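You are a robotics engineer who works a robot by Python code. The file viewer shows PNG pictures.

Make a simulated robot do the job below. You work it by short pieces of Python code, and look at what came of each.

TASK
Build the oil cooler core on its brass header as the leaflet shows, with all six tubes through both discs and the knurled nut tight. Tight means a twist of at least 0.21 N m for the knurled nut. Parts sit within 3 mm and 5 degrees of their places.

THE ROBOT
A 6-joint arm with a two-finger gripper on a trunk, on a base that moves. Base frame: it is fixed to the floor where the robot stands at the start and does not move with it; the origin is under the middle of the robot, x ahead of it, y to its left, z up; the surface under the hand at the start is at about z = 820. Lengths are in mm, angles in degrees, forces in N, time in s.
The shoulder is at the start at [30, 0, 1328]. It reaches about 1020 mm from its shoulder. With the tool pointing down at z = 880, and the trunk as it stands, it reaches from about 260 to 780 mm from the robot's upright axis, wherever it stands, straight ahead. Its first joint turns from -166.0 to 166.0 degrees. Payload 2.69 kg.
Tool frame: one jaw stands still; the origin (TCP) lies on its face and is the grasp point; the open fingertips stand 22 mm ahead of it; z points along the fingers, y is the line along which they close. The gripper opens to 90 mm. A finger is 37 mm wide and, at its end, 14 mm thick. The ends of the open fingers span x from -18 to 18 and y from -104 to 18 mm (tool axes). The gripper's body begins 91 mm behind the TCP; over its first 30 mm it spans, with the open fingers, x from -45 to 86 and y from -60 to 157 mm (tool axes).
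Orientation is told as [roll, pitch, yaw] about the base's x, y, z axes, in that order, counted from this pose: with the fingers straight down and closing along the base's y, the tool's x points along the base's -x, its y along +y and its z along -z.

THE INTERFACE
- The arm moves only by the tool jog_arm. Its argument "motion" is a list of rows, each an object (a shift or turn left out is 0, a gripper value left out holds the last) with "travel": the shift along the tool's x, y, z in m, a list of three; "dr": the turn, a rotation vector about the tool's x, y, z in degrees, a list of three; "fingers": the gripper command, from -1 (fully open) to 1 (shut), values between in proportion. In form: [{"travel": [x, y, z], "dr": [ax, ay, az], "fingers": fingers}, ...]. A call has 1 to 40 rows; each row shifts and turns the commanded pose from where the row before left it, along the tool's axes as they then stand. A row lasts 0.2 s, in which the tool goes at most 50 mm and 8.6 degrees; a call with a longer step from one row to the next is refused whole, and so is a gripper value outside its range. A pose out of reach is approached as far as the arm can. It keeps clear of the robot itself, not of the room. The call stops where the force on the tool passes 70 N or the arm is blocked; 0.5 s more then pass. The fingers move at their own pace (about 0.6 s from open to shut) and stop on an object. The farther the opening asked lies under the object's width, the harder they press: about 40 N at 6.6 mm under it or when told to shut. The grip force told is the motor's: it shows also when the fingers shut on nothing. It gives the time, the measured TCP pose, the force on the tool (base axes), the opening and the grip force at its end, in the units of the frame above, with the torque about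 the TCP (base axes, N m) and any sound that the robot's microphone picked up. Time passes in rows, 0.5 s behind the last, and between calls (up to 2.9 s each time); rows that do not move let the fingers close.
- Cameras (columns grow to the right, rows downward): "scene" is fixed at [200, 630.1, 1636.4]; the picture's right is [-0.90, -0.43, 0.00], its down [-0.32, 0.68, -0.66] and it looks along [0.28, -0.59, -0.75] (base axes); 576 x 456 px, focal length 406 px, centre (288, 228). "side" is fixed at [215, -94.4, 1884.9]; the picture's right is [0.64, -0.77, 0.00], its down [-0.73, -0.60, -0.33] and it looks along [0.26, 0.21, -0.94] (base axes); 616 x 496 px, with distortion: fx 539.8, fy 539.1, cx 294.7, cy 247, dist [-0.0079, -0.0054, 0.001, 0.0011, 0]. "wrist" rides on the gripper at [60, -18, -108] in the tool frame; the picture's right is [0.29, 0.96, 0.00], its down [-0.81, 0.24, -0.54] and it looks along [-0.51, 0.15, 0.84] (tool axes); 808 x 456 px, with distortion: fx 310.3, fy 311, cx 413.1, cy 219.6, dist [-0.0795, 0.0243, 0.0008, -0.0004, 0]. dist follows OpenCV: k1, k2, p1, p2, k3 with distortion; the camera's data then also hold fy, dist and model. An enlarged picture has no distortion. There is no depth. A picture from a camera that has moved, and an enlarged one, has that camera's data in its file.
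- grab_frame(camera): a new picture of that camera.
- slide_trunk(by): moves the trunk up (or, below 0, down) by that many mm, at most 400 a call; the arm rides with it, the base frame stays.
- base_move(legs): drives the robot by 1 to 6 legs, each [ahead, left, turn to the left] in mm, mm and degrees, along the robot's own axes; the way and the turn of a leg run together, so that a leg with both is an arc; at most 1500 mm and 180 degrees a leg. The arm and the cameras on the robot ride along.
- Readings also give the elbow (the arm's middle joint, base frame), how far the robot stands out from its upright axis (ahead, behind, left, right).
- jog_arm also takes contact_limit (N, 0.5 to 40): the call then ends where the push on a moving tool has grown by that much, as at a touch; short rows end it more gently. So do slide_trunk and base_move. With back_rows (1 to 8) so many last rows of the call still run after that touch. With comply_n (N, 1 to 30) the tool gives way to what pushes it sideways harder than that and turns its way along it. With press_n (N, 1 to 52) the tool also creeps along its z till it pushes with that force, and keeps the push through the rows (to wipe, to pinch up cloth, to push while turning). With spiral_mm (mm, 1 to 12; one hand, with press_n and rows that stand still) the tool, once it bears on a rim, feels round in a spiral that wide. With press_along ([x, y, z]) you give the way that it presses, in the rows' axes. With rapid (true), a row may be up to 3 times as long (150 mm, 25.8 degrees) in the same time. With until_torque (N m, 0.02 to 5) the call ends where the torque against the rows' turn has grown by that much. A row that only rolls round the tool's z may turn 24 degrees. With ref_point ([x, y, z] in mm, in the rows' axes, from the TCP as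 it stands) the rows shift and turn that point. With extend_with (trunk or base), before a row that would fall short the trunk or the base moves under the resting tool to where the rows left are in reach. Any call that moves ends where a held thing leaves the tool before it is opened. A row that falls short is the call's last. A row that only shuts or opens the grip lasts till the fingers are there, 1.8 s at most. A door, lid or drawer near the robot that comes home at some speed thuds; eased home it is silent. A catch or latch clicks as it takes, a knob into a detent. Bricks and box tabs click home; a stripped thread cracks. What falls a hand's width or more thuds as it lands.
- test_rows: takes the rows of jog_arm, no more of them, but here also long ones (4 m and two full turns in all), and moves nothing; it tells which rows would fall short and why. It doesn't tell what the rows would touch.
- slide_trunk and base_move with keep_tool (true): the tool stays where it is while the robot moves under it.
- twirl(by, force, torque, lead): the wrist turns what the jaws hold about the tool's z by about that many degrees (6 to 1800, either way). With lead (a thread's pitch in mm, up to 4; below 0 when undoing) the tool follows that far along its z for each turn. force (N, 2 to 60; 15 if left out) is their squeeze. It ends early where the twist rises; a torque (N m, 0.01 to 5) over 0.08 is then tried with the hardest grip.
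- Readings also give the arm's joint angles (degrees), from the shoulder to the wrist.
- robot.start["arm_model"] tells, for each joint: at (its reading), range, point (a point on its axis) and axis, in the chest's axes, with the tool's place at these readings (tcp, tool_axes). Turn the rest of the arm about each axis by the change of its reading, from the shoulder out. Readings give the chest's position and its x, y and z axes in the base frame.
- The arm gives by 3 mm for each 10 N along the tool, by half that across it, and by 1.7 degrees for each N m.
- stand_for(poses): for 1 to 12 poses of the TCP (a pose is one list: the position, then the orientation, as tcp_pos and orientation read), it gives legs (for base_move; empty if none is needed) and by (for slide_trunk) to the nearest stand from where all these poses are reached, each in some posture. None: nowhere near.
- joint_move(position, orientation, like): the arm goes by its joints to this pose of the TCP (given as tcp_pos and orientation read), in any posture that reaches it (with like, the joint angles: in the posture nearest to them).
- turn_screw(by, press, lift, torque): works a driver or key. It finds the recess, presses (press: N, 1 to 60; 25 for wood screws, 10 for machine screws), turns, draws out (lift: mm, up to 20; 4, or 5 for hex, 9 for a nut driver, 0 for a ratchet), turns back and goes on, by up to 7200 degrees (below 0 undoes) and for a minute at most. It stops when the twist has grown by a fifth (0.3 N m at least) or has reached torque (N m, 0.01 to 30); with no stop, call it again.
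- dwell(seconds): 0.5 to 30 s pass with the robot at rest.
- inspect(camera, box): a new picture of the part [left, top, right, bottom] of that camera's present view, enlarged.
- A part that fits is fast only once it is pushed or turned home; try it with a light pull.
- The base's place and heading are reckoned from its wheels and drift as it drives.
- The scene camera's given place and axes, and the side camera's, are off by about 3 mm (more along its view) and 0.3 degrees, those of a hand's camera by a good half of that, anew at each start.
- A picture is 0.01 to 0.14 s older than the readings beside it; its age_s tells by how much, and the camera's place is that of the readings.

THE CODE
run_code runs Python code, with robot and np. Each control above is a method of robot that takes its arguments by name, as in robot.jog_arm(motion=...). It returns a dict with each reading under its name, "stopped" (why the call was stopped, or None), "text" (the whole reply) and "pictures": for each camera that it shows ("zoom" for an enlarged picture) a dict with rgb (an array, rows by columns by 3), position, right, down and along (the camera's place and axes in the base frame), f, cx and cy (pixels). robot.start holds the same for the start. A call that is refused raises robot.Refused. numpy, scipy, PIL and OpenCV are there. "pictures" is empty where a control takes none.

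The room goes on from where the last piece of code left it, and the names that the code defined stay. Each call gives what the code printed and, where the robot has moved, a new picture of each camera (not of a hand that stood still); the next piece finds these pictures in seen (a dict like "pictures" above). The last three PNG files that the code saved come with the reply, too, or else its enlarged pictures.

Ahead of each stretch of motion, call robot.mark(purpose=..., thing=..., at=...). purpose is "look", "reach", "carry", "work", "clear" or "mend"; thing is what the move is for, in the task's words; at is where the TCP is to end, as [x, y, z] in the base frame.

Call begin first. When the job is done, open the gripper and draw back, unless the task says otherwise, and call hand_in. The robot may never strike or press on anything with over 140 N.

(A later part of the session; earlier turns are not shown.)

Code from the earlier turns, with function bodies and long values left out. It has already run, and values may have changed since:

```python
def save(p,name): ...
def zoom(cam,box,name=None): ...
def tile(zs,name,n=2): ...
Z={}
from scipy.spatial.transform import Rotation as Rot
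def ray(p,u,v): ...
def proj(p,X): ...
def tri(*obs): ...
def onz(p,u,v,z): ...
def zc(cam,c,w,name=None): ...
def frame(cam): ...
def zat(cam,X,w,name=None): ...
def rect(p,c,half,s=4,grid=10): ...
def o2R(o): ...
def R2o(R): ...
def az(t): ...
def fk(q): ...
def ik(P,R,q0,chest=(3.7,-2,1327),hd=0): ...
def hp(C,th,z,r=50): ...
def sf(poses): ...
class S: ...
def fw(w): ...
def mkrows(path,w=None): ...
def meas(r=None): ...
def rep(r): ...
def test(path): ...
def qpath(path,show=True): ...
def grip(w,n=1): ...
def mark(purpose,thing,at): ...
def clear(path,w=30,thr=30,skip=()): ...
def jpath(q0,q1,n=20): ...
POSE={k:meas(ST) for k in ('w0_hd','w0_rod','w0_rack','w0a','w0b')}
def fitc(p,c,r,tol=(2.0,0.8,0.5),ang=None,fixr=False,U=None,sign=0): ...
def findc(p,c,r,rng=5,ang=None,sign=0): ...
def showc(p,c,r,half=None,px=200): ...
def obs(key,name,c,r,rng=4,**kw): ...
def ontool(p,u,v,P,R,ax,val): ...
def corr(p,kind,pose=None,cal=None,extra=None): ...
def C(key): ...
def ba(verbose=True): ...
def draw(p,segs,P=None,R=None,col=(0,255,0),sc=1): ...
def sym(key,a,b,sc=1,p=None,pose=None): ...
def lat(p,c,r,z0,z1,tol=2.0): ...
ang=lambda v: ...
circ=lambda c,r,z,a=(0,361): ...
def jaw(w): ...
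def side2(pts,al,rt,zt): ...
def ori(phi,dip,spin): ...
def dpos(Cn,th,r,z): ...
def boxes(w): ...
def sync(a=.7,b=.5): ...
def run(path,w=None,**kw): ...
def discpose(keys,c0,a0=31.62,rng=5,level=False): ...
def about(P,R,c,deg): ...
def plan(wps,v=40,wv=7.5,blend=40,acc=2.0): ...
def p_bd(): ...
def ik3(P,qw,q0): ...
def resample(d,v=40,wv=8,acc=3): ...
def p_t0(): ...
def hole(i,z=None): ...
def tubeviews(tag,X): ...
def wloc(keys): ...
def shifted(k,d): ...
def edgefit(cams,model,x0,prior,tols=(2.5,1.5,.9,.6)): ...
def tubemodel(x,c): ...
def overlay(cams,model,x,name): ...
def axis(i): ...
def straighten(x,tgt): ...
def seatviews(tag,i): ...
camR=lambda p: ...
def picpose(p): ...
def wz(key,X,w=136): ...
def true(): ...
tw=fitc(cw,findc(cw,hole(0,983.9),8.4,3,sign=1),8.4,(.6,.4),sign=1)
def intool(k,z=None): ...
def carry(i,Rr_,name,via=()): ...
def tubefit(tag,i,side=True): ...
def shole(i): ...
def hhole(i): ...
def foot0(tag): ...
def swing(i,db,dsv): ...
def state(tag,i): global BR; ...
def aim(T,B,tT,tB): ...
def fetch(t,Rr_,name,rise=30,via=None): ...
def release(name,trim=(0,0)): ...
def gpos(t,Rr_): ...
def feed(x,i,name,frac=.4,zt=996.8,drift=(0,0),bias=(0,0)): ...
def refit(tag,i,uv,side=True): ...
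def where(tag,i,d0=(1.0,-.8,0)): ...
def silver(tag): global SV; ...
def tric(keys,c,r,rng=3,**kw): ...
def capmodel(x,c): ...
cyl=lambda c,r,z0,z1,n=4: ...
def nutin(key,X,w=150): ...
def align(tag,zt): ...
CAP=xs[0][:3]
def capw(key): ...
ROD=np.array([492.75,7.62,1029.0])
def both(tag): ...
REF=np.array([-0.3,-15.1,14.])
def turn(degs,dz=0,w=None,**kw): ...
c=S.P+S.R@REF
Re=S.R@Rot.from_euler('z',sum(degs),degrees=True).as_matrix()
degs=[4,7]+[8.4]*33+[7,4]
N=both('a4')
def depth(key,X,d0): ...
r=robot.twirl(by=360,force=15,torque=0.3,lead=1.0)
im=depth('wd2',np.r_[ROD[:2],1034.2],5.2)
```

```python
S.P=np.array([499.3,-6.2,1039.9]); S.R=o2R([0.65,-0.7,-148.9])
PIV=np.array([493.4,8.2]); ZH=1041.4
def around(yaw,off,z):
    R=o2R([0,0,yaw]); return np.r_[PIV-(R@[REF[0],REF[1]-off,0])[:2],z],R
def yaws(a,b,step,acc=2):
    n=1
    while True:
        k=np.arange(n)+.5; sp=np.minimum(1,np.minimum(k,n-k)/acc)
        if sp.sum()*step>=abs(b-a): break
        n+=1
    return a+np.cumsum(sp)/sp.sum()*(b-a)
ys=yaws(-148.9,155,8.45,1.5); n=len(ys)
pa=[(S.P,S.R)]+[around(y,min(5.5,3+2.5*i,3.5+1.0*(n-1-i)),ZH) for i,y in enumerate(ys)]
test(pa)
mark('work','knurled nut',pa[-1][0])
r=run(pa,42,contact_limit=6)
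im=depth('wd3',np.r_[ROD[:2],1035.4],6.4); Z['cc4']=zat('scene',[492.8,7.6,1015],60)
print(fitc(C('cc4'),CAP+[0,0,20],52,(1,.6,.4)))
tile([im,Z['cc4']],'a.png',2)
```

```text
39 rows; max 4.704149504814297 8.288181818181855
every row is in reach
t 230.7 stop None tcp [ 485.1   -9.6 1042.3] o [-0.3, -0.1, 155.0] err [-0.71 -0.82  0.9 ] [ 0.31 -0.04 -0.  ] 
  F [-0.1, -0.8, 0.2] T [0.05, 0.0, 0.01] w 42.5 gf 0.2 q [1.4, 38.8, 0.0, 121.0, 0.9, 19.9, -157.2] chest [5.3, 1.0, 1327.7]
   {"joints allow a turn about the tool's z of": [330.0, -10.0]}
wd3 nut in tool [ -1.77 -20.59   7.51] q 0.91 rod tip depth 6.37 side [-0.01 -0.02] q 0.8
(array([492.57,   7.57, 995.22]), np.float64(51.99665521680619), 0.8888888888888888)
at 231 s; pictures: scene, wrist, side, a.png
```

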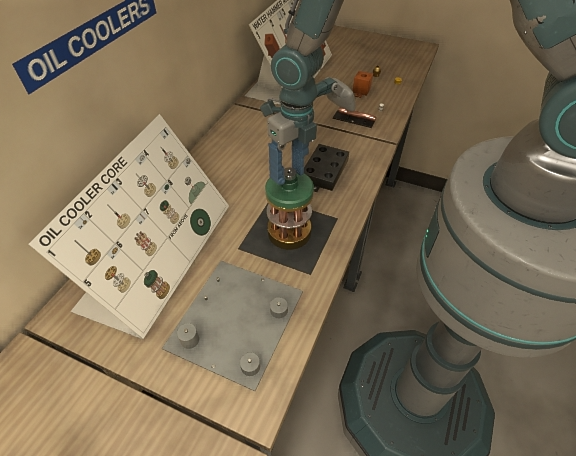

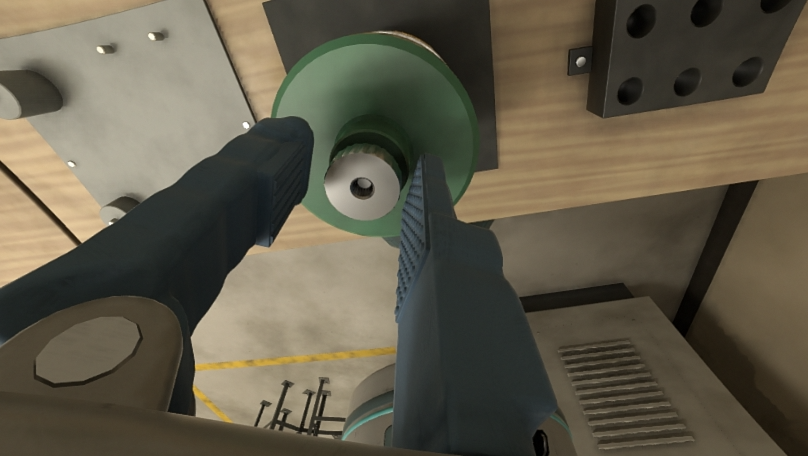

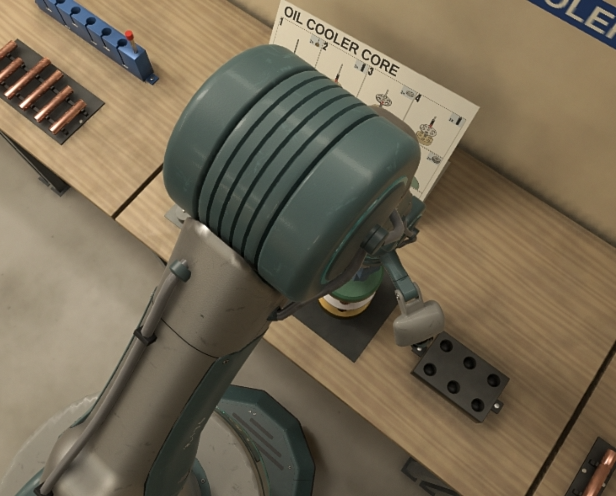

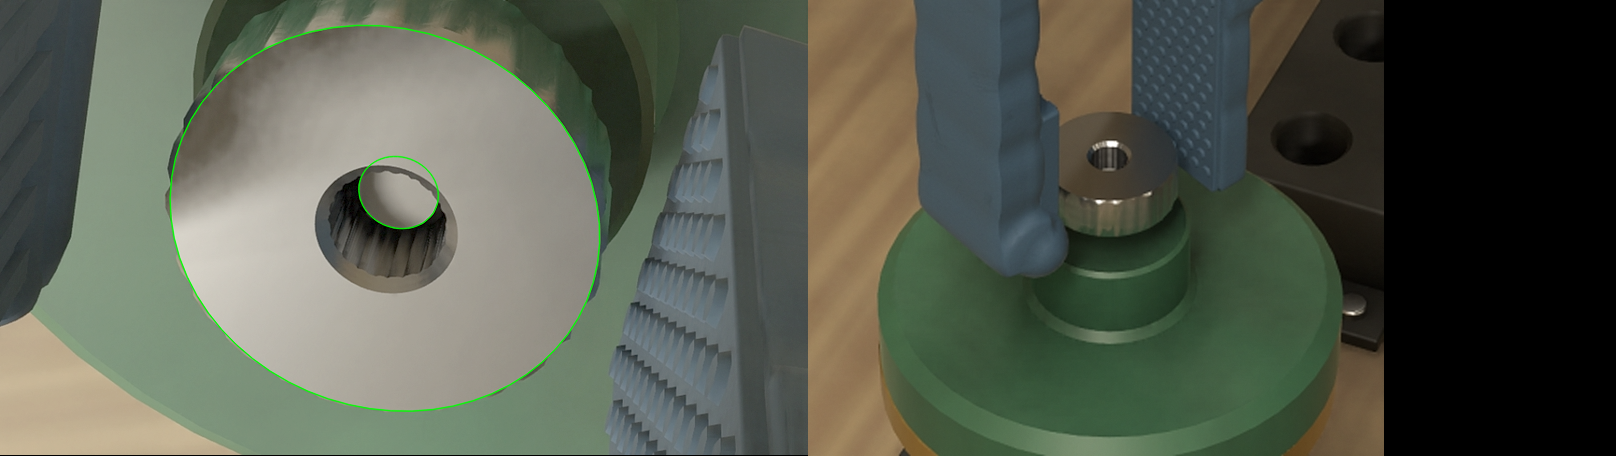

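```python
S.P=S.P+[0.6,-0.9,1.0]; S.R=Rot.from_rotvec([0.38,0,0],degrees=True).as_matrix()@S.R
p=C('cc4'); print('nut scene',fitc(p,findc(p,np.r_[ROD[:2],1035.4],5.17,2),5.17,(1,.6,.4)))
def forward(y0,y1,z,lead=1.25,w=29.3,step=8.5,tq=0.14):
    ys=yaws(y0,y1,step,1.5)
    pa=[around(y0,0.3,z)]*2+[around(y,-0.0+0.3,z-lead*abs(y-y0)/360) for y in ys]
    print(len(pa),'rows'); mark('work','knurled nut',pa[-1][0])
    r=run(pa,lambda i,n:36 if i==0 else w,until_torque=tq); tw(r); return r
def tw(r):
    P,R=meas(r); d=(R@REF)/1000; F=np.array(r.get('mean force',r['ft_force'])); T=np.array(r['torque'])
    print('  twist about the nut',round(float((T-np.cross(d,F))[2]),3))
r=forward(155,-155,ZH)
im=depth('wd4',np.r_[ROD[:2],1034.3],5.3); Z['cc5']=zat('scene',[492.8,7.6,1015],60)
print(fitc(C('cc5'),CAP+[0,0,20],52,(1,.6,.4)))
tile([im,Z['cc5']],'a.png',2)
```

```text
nut scene (array([ 492.72,    7.73, 1035.4 ]), np.float64(5.19259495802993), 0.9444444444444444)
40 rows
t 240.4 stop None tcp [ 497.9   -5.3 1039.9] o [0.3, 0.0, -155.7] err [-2.28  0.33 -0.42] [-0.27 -0.13 -0.7 ] 
  F [2.8, -0.1, -0.5] T [-0.02, -0.09, 0.01] w 30.5 gf 9.2 q [0.5, 39.8, 0.0, 118.8, -0.7, 20.9, 155.9] chest [4.4, 1.0, 1327.8]
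   {"joints allow a turn about the tool's z of": [10.0, -330.0]}
  twist about the nut 0.047
wd4 nut in tool [ -0.72 -16.06   6.28] q 0.89 rod tip depth 5.29 side [-0.    0.01] q 0.82
(array([492.61,   7.55, 995.22]), np.float64(52.01905841624575), 0.8777777777777778)
at 240 s; pictures: scene, wrist, side, a.png
```

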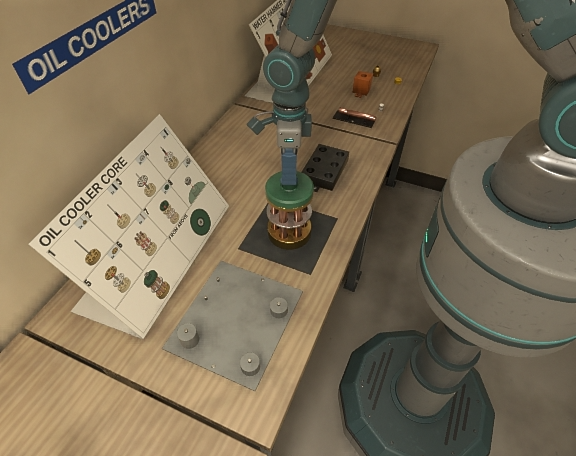

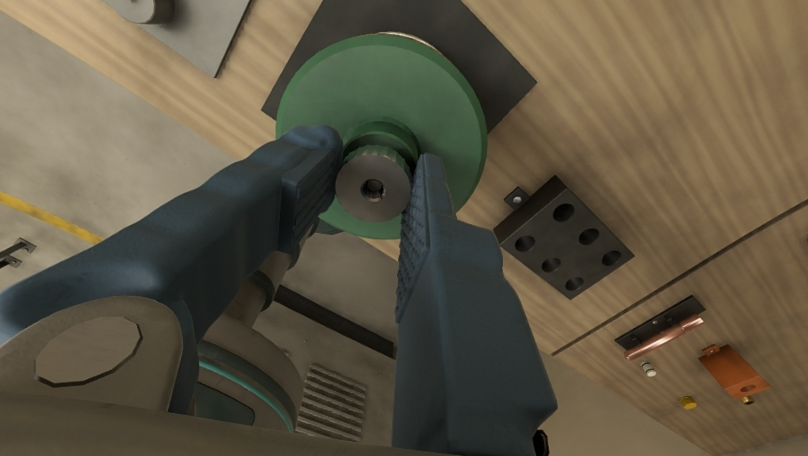

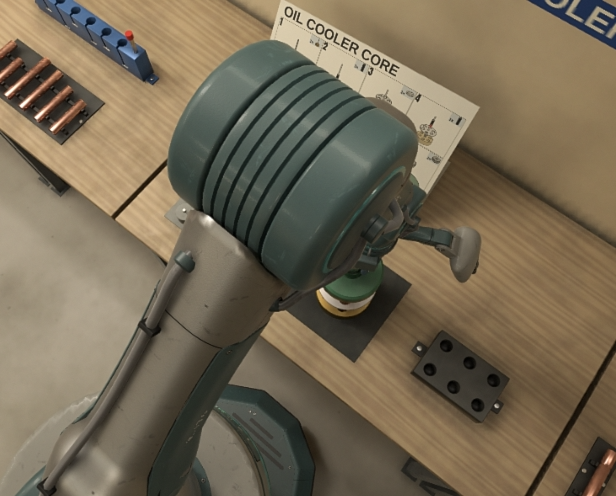

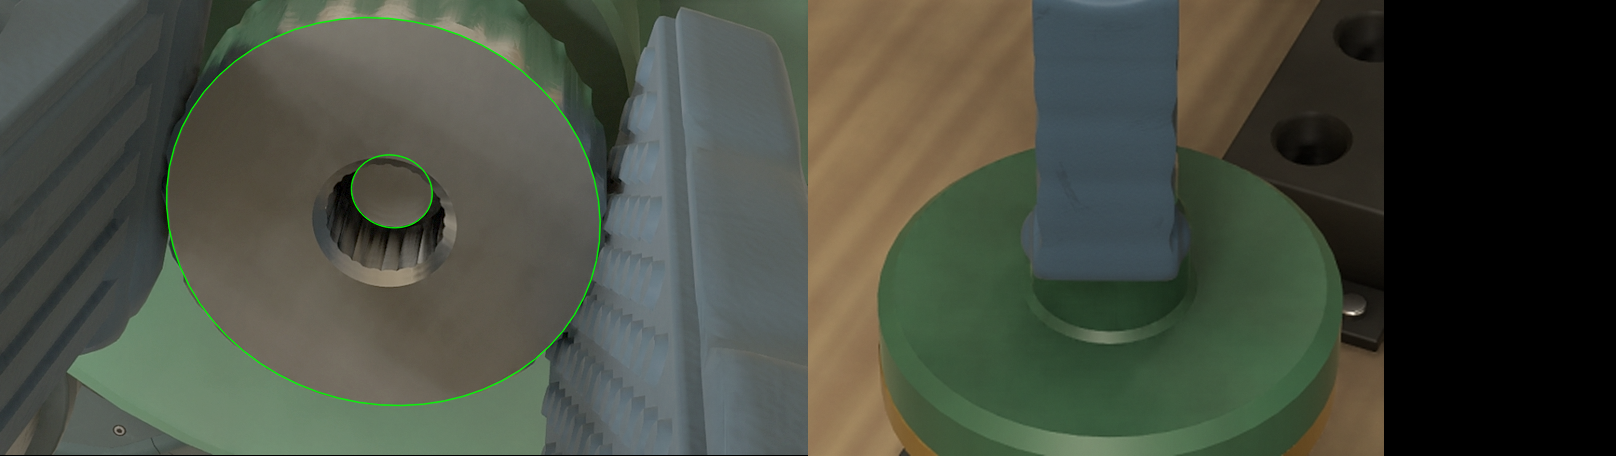

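```python
def back(y0,y1,z):
    ys=yaws(y0,y1,8.45,1.5); n=len(ys)
    pa=[(S.P,S.R)]+[around(y,min(4.5,2+2.5*i,2.5+1.0*(n-1-i)),z) for i,y in enumerate(ys)]
    mark('work','knurled nut',pa[-1][0]); return run(pa,40,contact_limit=8)
r=back(-155,155,S.P[2])
im=depth('wd5',np.r_[ROD[:2],1034.3],5.3)
assert not r['stopped']
r=forward(155,-155,S.P[2],w=28.5)
im2=depth('wd6',np.r_[ROD[:2],1033.2],4.2); Z['cc5']=zat('scene',[492.8,7.6,1015],60)
print(fitc(C('cc5'),CAP+[0,0,20],52,(1,.6,.4)))
tile([im,im2],'a.png',2)
```

```text
t 249.0 stop None tcp [ 485.1   -6.6 1041.5] o [0.2, 0.2, 154.9] err [-1.13  1.28  1.18] [-0.27 -0.1  -0.1 ] 
  F [-0.4, -1.5, 0.6] T [-0.04, -0.01, 0.0] w 39.9 gf 0.1 q [0.7, 39.0, 0.0, 120.9, -0.8, 19.9, -154.8] chest [3.8, -1.0, 1327.2]
   {"joints allow a turn about the tool's z of": [320.0, -20.0]}
wd5 nut in tool [ -0.5  -17.13   7.41] q 0.94 rod tip depth 5.23 side [-0.01 -0.01] q 0.87
40 rows
t 258.7 stop None tcp [ 500.7   -4.  1040.7] o [0.3, 0.2, -154.7] err [0.52 1.63 1.45] [-0.19 -0.31  0.3 ] 
  F [2.7, -1.5, -0.8] T [0.01, -0.04, -0.01] w 30.2 gf 12.8 q [0.5, 39.8, 0.0, 118.7, -0.4, 21.0, 154.7] chest [5.4, -0.4, 1327.4]
   {"joints allow a turn about the tool's z of": [10.0, -330.0]}
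  twist about the nut 0.016
wd6 nut in tool [ -1.38 -16.03   7.4 ] q 0.82 rod tip depth 4.39 side [ 0.   -0.01] q 0.96
(array([492.61,   7.57, 995.22]), np.float64(52.01516505172044), 0.8666666666666667)
at 259 s; pictures: scene, wrist, side, a.png
```

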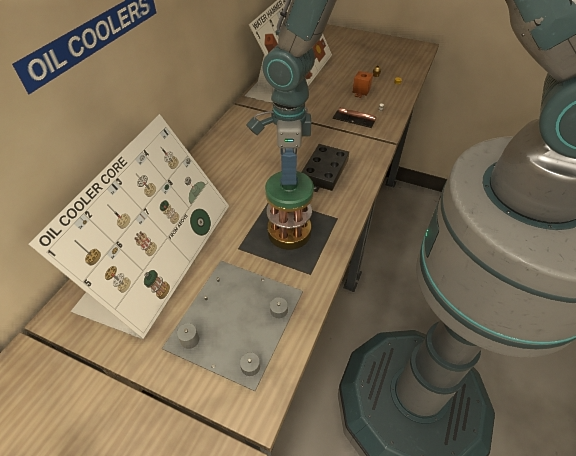

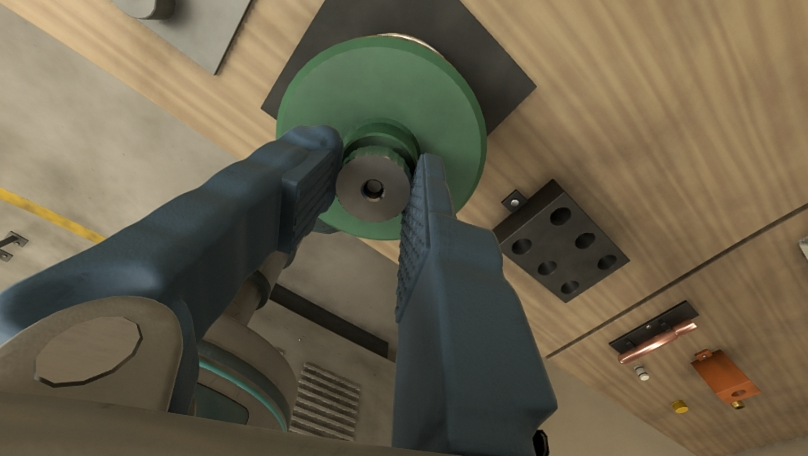

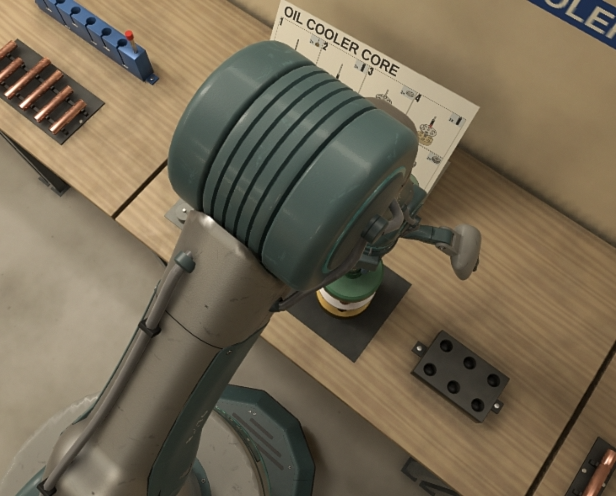

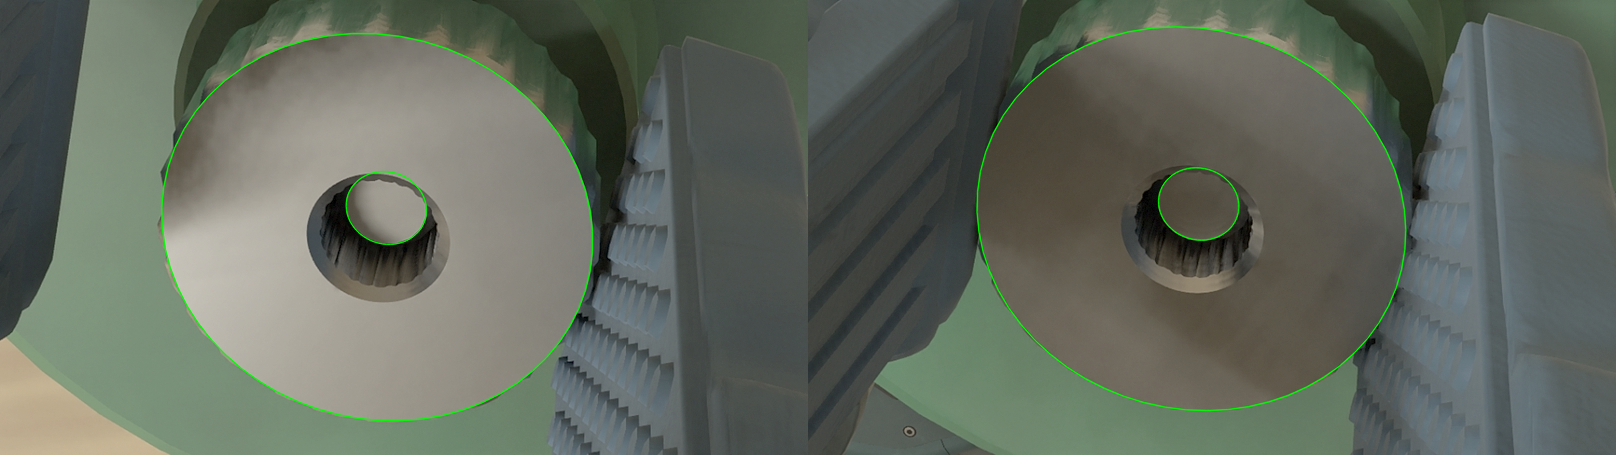

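```python
import io,contextlib
def nutL(key):
    p=C(key); P,R=POSE[key]; cp=np.array(p['position']); X=np.r_[ROD[:2],1033.]
    a=fitc(p,findc(p,X,15.53,5),15.53,(1.2,.6,.4)); return R.T@(cp+(a[0]-cp)*15.53/a[1]-P),a[2]
z=S.P[2]; S.P=S.P+[-0.3,0.8,1.0]
r=back(-155,155,z)
im=depth('wd7',np.r_[ROD[:2],1033.3],4.3); L,q=nutL('wd7'); e=L-[-0.6,-18.5,6.4]; print('err',e,q)
assert not r['stopped'] and q>.7 and np.abs(e).max()<3
S.P=S.P-S.R@(e*[.6,.6,.9])
r=forward(155,-155,z,w=28)
im2=depth('wd8',np.r_[ROD[:2],1032.3],3.3); Z['cc5']=zat('scene',[492.8,7.6,1015],60)
print(fitc(C('cc5'),CAP+[0,0,20],52,(1,.6,.4)))
tile([im,im2],'a.png',2)
```

```text
t 267.3 stop None tcp [ 485.7   -6.8 1038.4] o [0.2, 0.1, 154.9] err [-0.53  1.08 -0.85] [-0.22 -0.01 -0.1 ] 
  F [-0.5, 0.2, -0.3] T [-0.01, 0.0, -0.05] w 40.4 gf 0.0 q [0.7, 39.3, 0.0, 120.8, -1.0, 19.9, -154.7] chest [4.5, 0.0, 1327.9]
   {"joints allow a turn about the tool's z of": [320.0, -20.0]}
wd7 nut in tool [ -0.66 -17.49   6.31] q 0.96 rod tip depth 4.29 side [-0.01 -0.02] q 0.97
err [-0.06  1.01 -0.08] 0.9555555555555556
40 rows
t 275.9 stop None tcp [ 499.    -5.  1038.5] o [0.6, -0.1, -155.0] err [-1.18  0.63  0.33] [-0.59 -0.16  0.  ] 
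  F [-0.5, 1.0, -1.6] T [-0.03, -0.02, 0.03] w 30.9 gf 18.3 q [0.4, 40.0, 0.0, 118.6, -1.6, 21.1, 156.0] chest [4.6, 0.7, 1327.8]
   {"joints allow a turn about the tool's z of": [10.0, -330.0]}
  twist about the nut 0.03
wd8 nut in tool [ -0.51 -16.27   7.49] q 0.91 rod tip depth 3.3 side [ 0. -0.] q 0.96
(array([492.6 ,   7.54, 995.22]), np.float64(52.01879861722772), 0.8444444444444444)
at 276 s; pictures: scene, wrist, side, a.png
```

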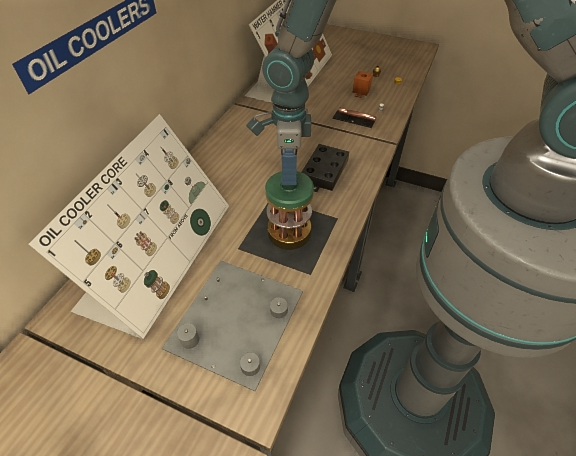

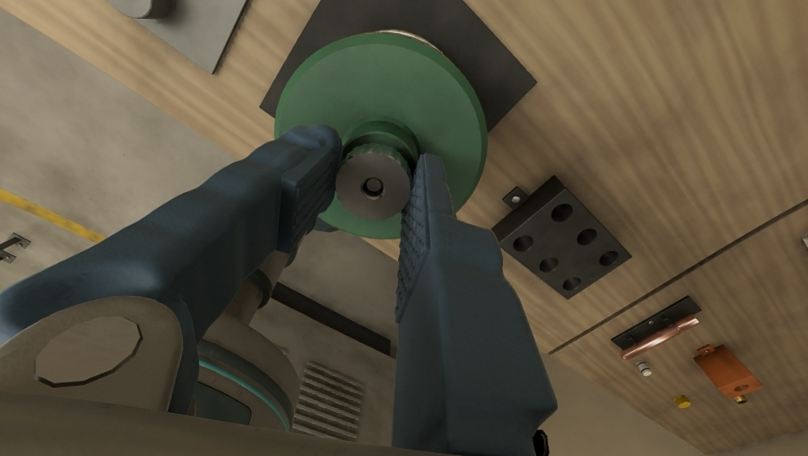

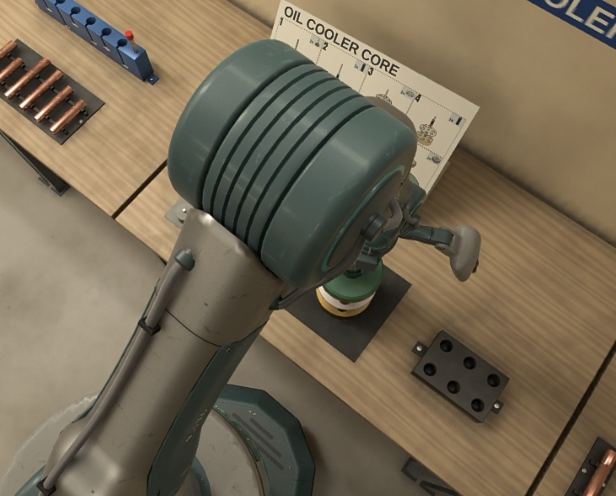

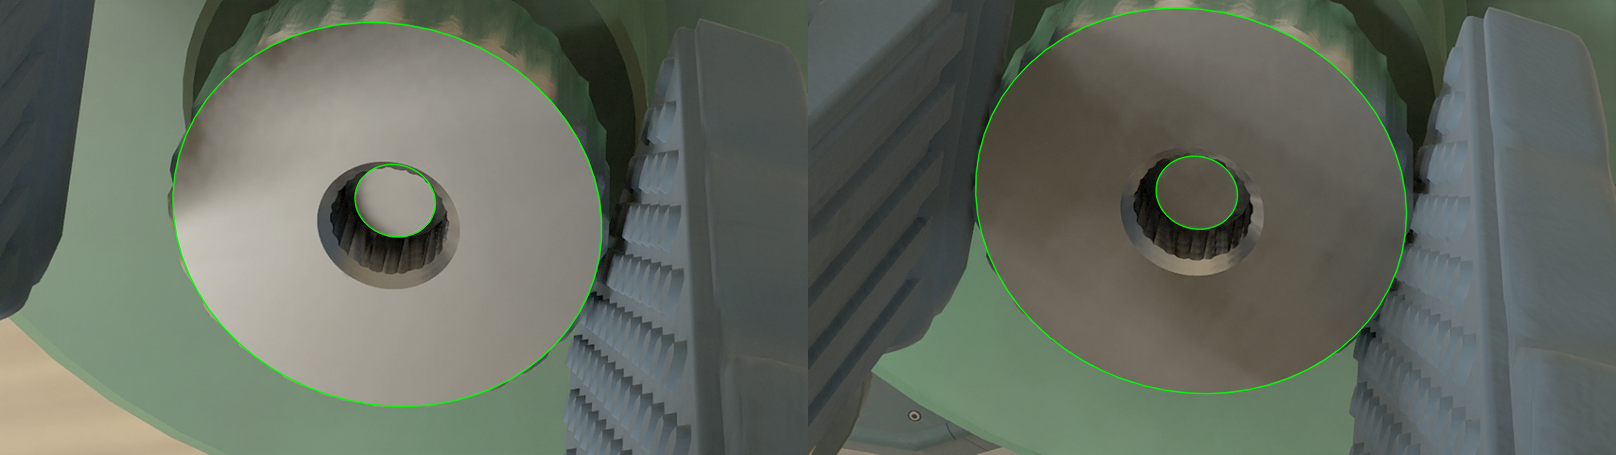

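```python
z=S.P[2]; S.P=S.P+[0,0,0.6]; S.R=Rot.from_rotvec([-0.2,0,0],degrees=True).as_matrix()@S.R
r=back(-155,155,z)
im=depth('wd9',np.r_[ROD[:2],1032.3],3.3); L,q=nutL('wd9'); e=L-[-0.6,-18.3,6.6]; print('err',e,q)
assert not r['stopped'] and q>.7 and np.abs(e).max()<3
Z['cb3']=zat('scene',[492.8,7.6,900],90)
S.P=S.P-S.R@(e*[.6,.6,.9])
r=forward(155,-155,z,w=28.4)
print(S.P,R2o(S.R))
im2=depth('wd10',np.r_[ROD[:2],1031.7],2.7); Z['cc5']=zat('scene',[492.8,7.6,1015],60); Z['cb4']=zat('scene',[492.8,7.6,900],90)
print(fitc(C('cc5'),CAP+[0,0,20],52,(1,.6,.4)))
tile([im2,Z['cc5'],Z['cb3'],Z['cb4']],'a.png',2)
```

```text
t 284.7 stop None tcp [ 484.3   -7.4 1039. ] o [0.2, 0.2, 155.0] err [-1.93  0.48  0.83] [-0.27 -0.1  -0.  ] 
  F [-0.5, -0.8, -0.3] T [-0.03, 0.02, 0.02] w 39.7 gf 0.1 q [0.8, 39.1, 0.0, 121.1, -0.6, 19.5, -155.3] chest [4.2, -0.3, 1327.3]
   {"joints allow a turn about the tool's z of": [330.0, -10.0]}
wd9 nut in tool [ -0.05 -17.73   7.62] q 0.91 rod tip depth 3.2 side [-0.01 -0.02] q 1.0
err [0.54 0.57 1.03] 0.9111111111111111
40 rows
t 292.9 stop stopped in row 37: the torque grew by the amount asked; the commanded pose is now the measured one tcp [ 507.2   -0.4 1038.6] o [0.3, 0.1, -126.5] err [7.02 5.23 1.51] [-0.17 -0.27 28.5 ] 
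  F [0.7, -0.1, 0.4] T [-0.08, -0.04, -0.07] w 31.1 gf 14.6 q [0.0, 40.6, 0.0, 117.5, 0.0, 21.4, 126.5] chest [4.4, -0.3, 1327.4]
   {"joints allow a turn about the tool's z of": [40.0, -300.0], 'stopped in row 37': 'the torque grew by the amount asked; the commanded pose is now the measured one'}
  twist about the nut -0.065
[ 506.44    0.08 1037.21] [   0.      0.   -123.01]
wd10 nut in tool [ -1.35 -16.4    7.24] q 0.89 rod tip depth 2.36 side [-0.05  0.03] q 1.0
(array([492.56,   7.57, 995.22]), np.float64(52.03302552915877), 0.8111111111111111)
at 293 s; pictures: scene, wrist, side, a.png
```

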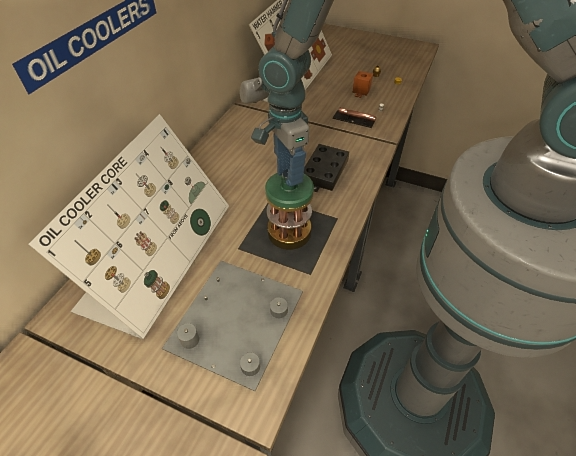

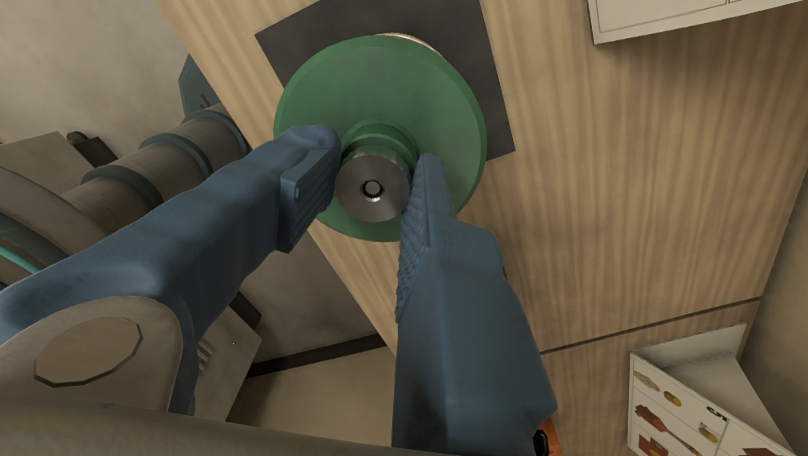

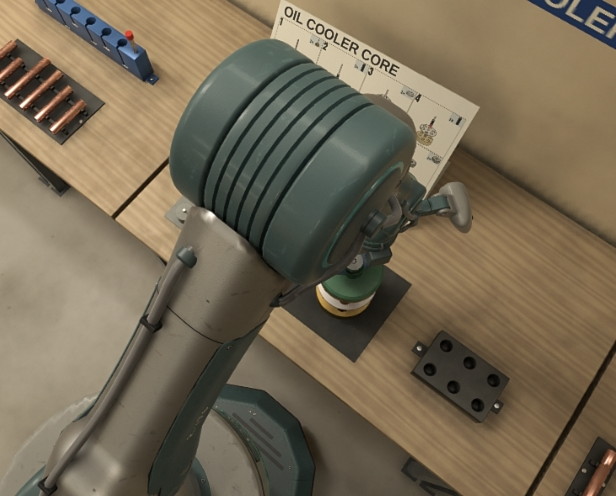

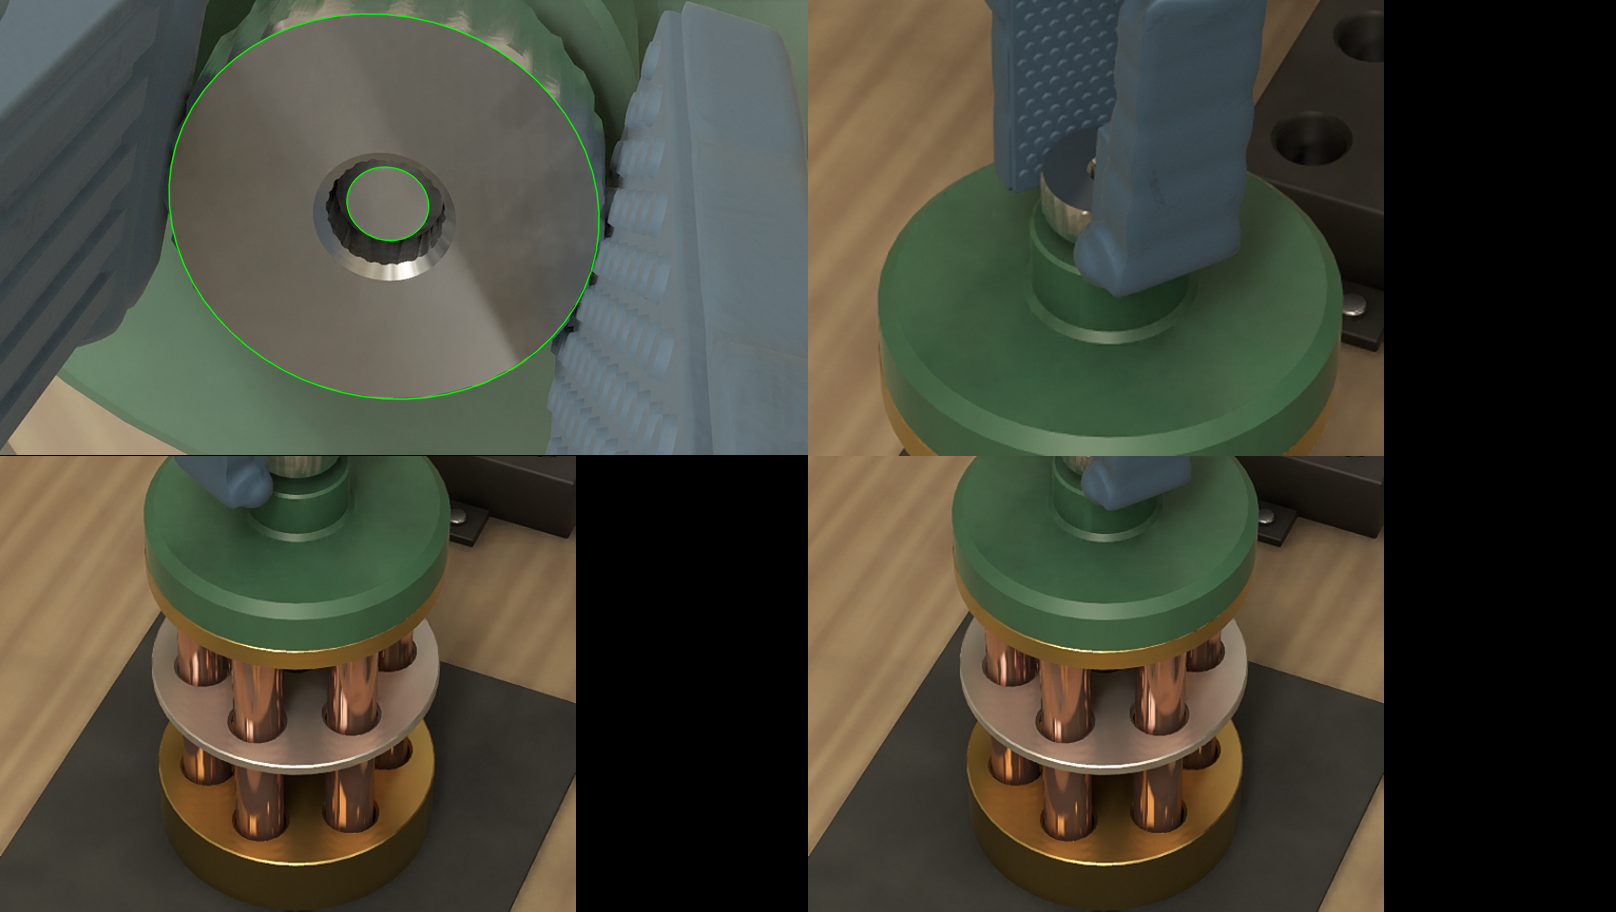

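```python
S.P,S.R=meas(r); REF=np.array([-0.9,-15.3,14.])
c=S.P+S.R@REF; Re=S.R@Rot.from_euler('z',12,degrees=True).as_matrix()
mark('work','knurled nut',c-Re@REF)
r=turn([0,0]+[1.0]*12+[0,0,0],w=0,until_torque=0.40); tw(r); print(r['text'])
im2=depth('wd11',np.r_[ROD[:2],1031.3],2.3); Z['cb5']=zat('scene',[492.8,7.6,900],90)
tile([im2,Z['wd10'],Z['cb4'],Z['cb5']],'a.png',2)
```

```text
t 297.4 stop None tcp [ 503.1   -2.4 1037. ] o [0.4, 0.4, -138.3] err [-2.08  0.49 -1.59] [ 0.06 -0.26  0.2 ] 
  F [1.9, 2.1, 0.6] T [-0.01, -0.09, 0.08] w 30.8 gf 38.1 q [0.3, 40.3, 0.0, 118.2, 0.0, 20.8, 138.0] chest [5.2, 0.6, 1328.0]
   {'mean force': [2.21, 1.93, -0.23], "joints allow a turn about the tool's z of": [30.0, -310.0]}
  twist about the nut 0.125
clock: 297.4
tcp_pos: [503.1, -2.4, 1037.0]
orientation: [0.4, 0.4, -138.3]
ft_force: [1.9, 2.1, 0.6]
mean force: [2.21, 1.93, -0.23]
torque: [-0.01, -0.09, 0.08]
gripper_width: 30.8
grasp_force: 38.1
joint angles: [0.3, 40.3, 0.0, 118.2, 0.0, 20.8, 138.0]
elbow: [322.8, -2.8, 1612.3]
joints allow a turn about the tool's z of: [30.0, -310.0]
trunk travel left (down, up): [-397.0, 143.0]
robot x, y, heading: [-2.1, -1.4, 0.0]
stands out: [640.0, 270.0, 270.0, 270.0]
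chest position: [5.2, 0.6, 1328.0]
chest axes: [[1.0, 0.0, -0.0036], [0.0, 1.0, -0.0003], [0.0036, 0.0003, 1.0]]
wd11 nut in tool [ -1.33 -16.19   7.26] q 0.87 rod tip depth 2.28 side [-0.02  0.03] q 1.0
at 297 s; pictures: scene, wrist, side, a.png
```

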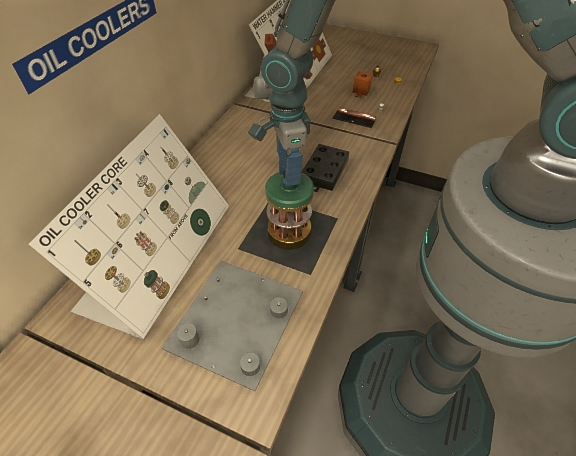

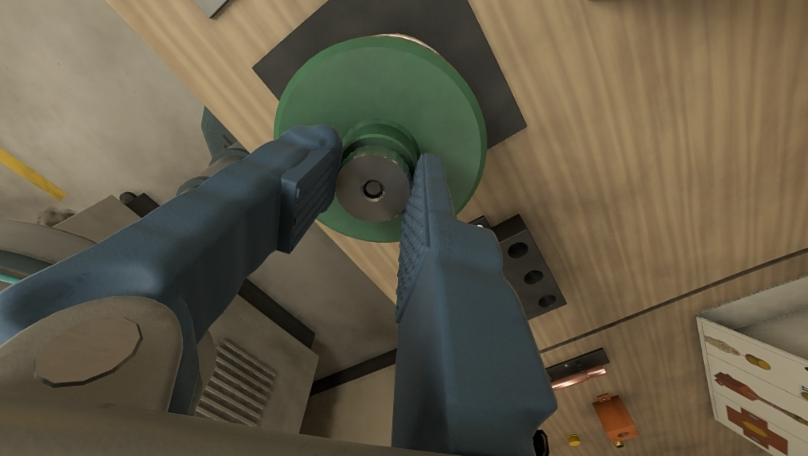

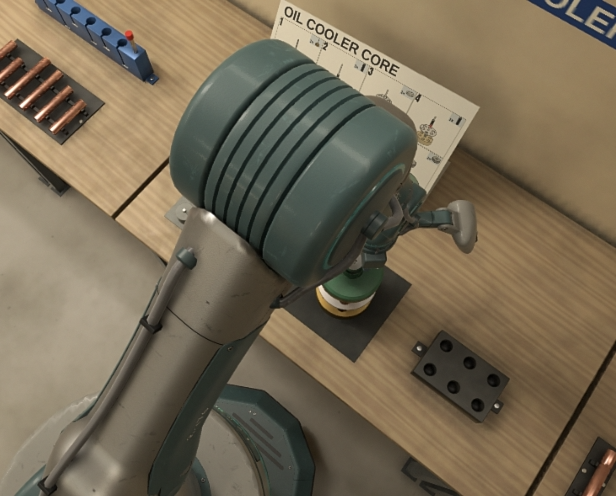

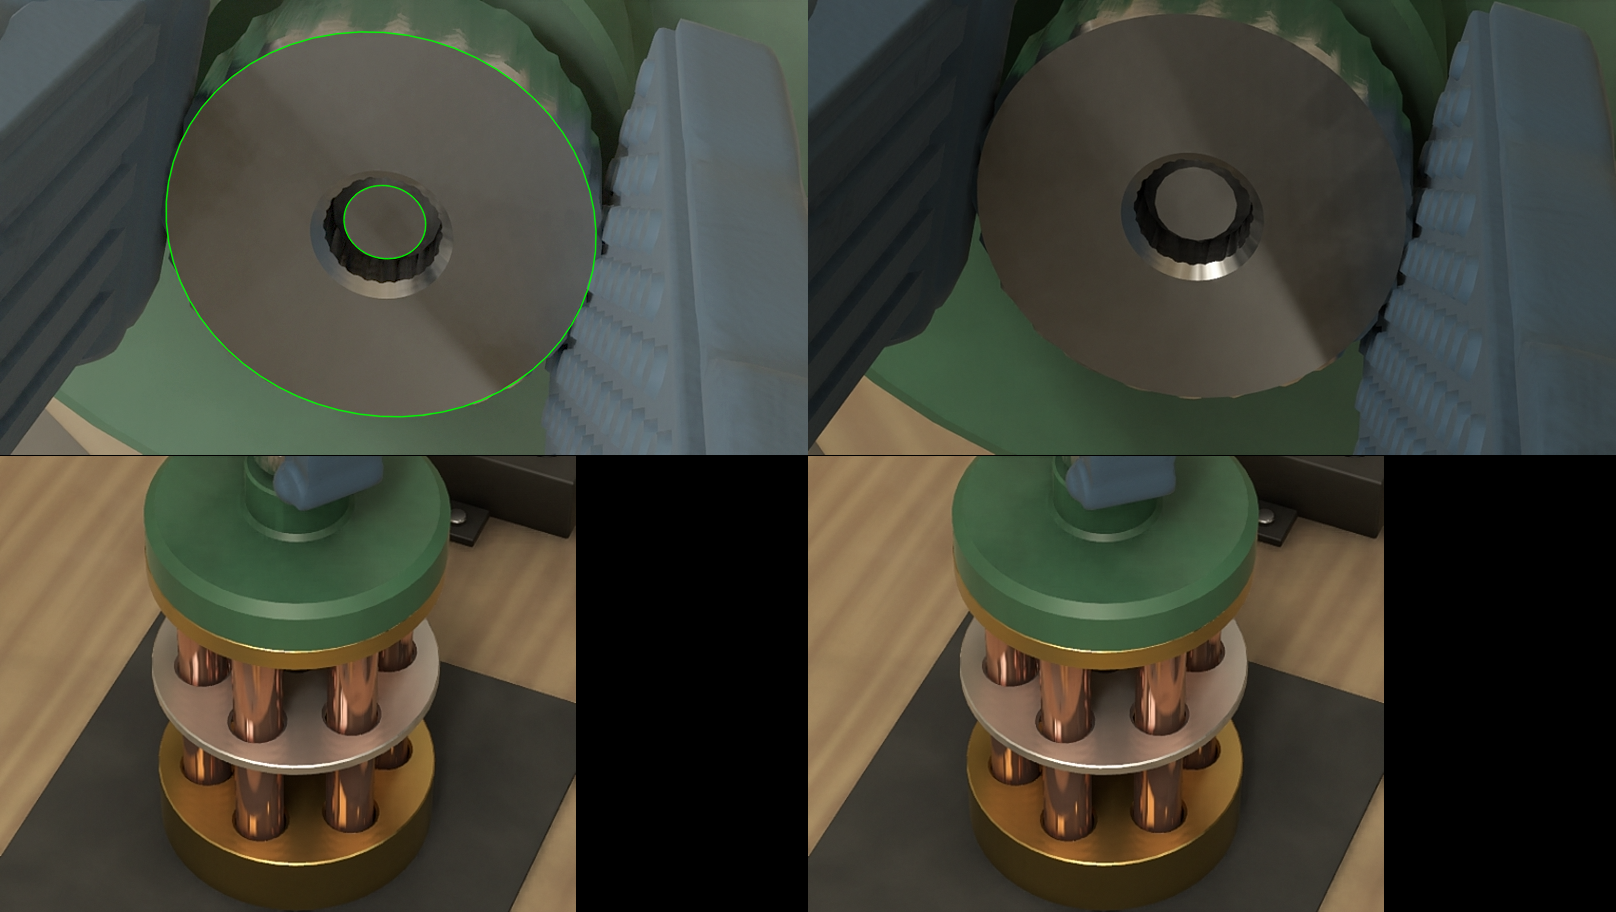

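```python
c=S.P+S.R@REF; Re=S.R@Rot.from_euler('z',25,degrees=True).as_matrix()
mark('work','knurled nut',c-Re@REF)
r=turn([1.25]*20+[0,0,0],w=0,until_torque=0.27); tw(r); print(r['text'])
im2=depth('wd12',np.r_[ROD[:2],1031.3],2.3); Z['cb6']=zat('scene',[492.8,7.6,900],90)
tile([im2,Z['wd11'],Z['cb5'],Z['cb6']],'a.png',2)
```

```text
t 303.3 stop stopped in row 19: the torque grew by the amount asked; the commanded pose is now the measured one tcp [ 499.2   -5.6 1038.8] o [0.1, 0.3, -160.1] err [-1.29  0.53  0.28] [ 0.01 -0.32 -0.  ] 
  F [-0.5, 2.6, 0.1] T [0.03, -0.08, -0.09] w 30.0 gf 35.4 q [0.7, 40.2, 0.0, 118.7, 0.2, 20.7, 159.2] chest [3.7, 1.1, 1326.6]
   {"joints allow a turn about the tool's z of": [10.0, -330.0], 'stopped in row 19': 'the torque grew by the amount asked; the commanded pose is now the measured one'}
  twist about the nut -0.082
clock: 303.3
tcp_pos: [499.2, -5.6, 1038.8]
orientation: [0.1, 0.3, -160.1]
ft_force: [-0.5, 2.6, 0.1]
torque: [0.03, -0.08, -0.09]
gripper_width: 30.0
grasp_force: 35.4
joint angles: [0.7, 40.2, 0.0, 118.7, 0.2, 20.7, 159.2]
elbow: [319.9, -3.0, 1615.4]
joints allow a turn about the tool's z of: [10.0, -330.0]
trunk travel left (down, up): [-397.0, 143.0]
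robot x, y, heading: [-2.1, -1.4, 0.0]
stands out: [587.0, 270.0, 270.0, 270.0]
chest position: [3.7, 1.1, 1326.6]
chest axes: [[1.0, -0.0001, -0.003], [0.0001, 1.0, -0.0002], [0.003, 0.0002, 1.0]]
stopped in row 19: the torque grew by the amount asked; the commanded pose is now the measured one
wd12 nut in tool [ -1.58 -15.89   7.27] q 0.89 rod tip depth 2.24 side [-0.    0.01] q 1.0
at 303 s; pictures: scene, wrist, side, a.png
```

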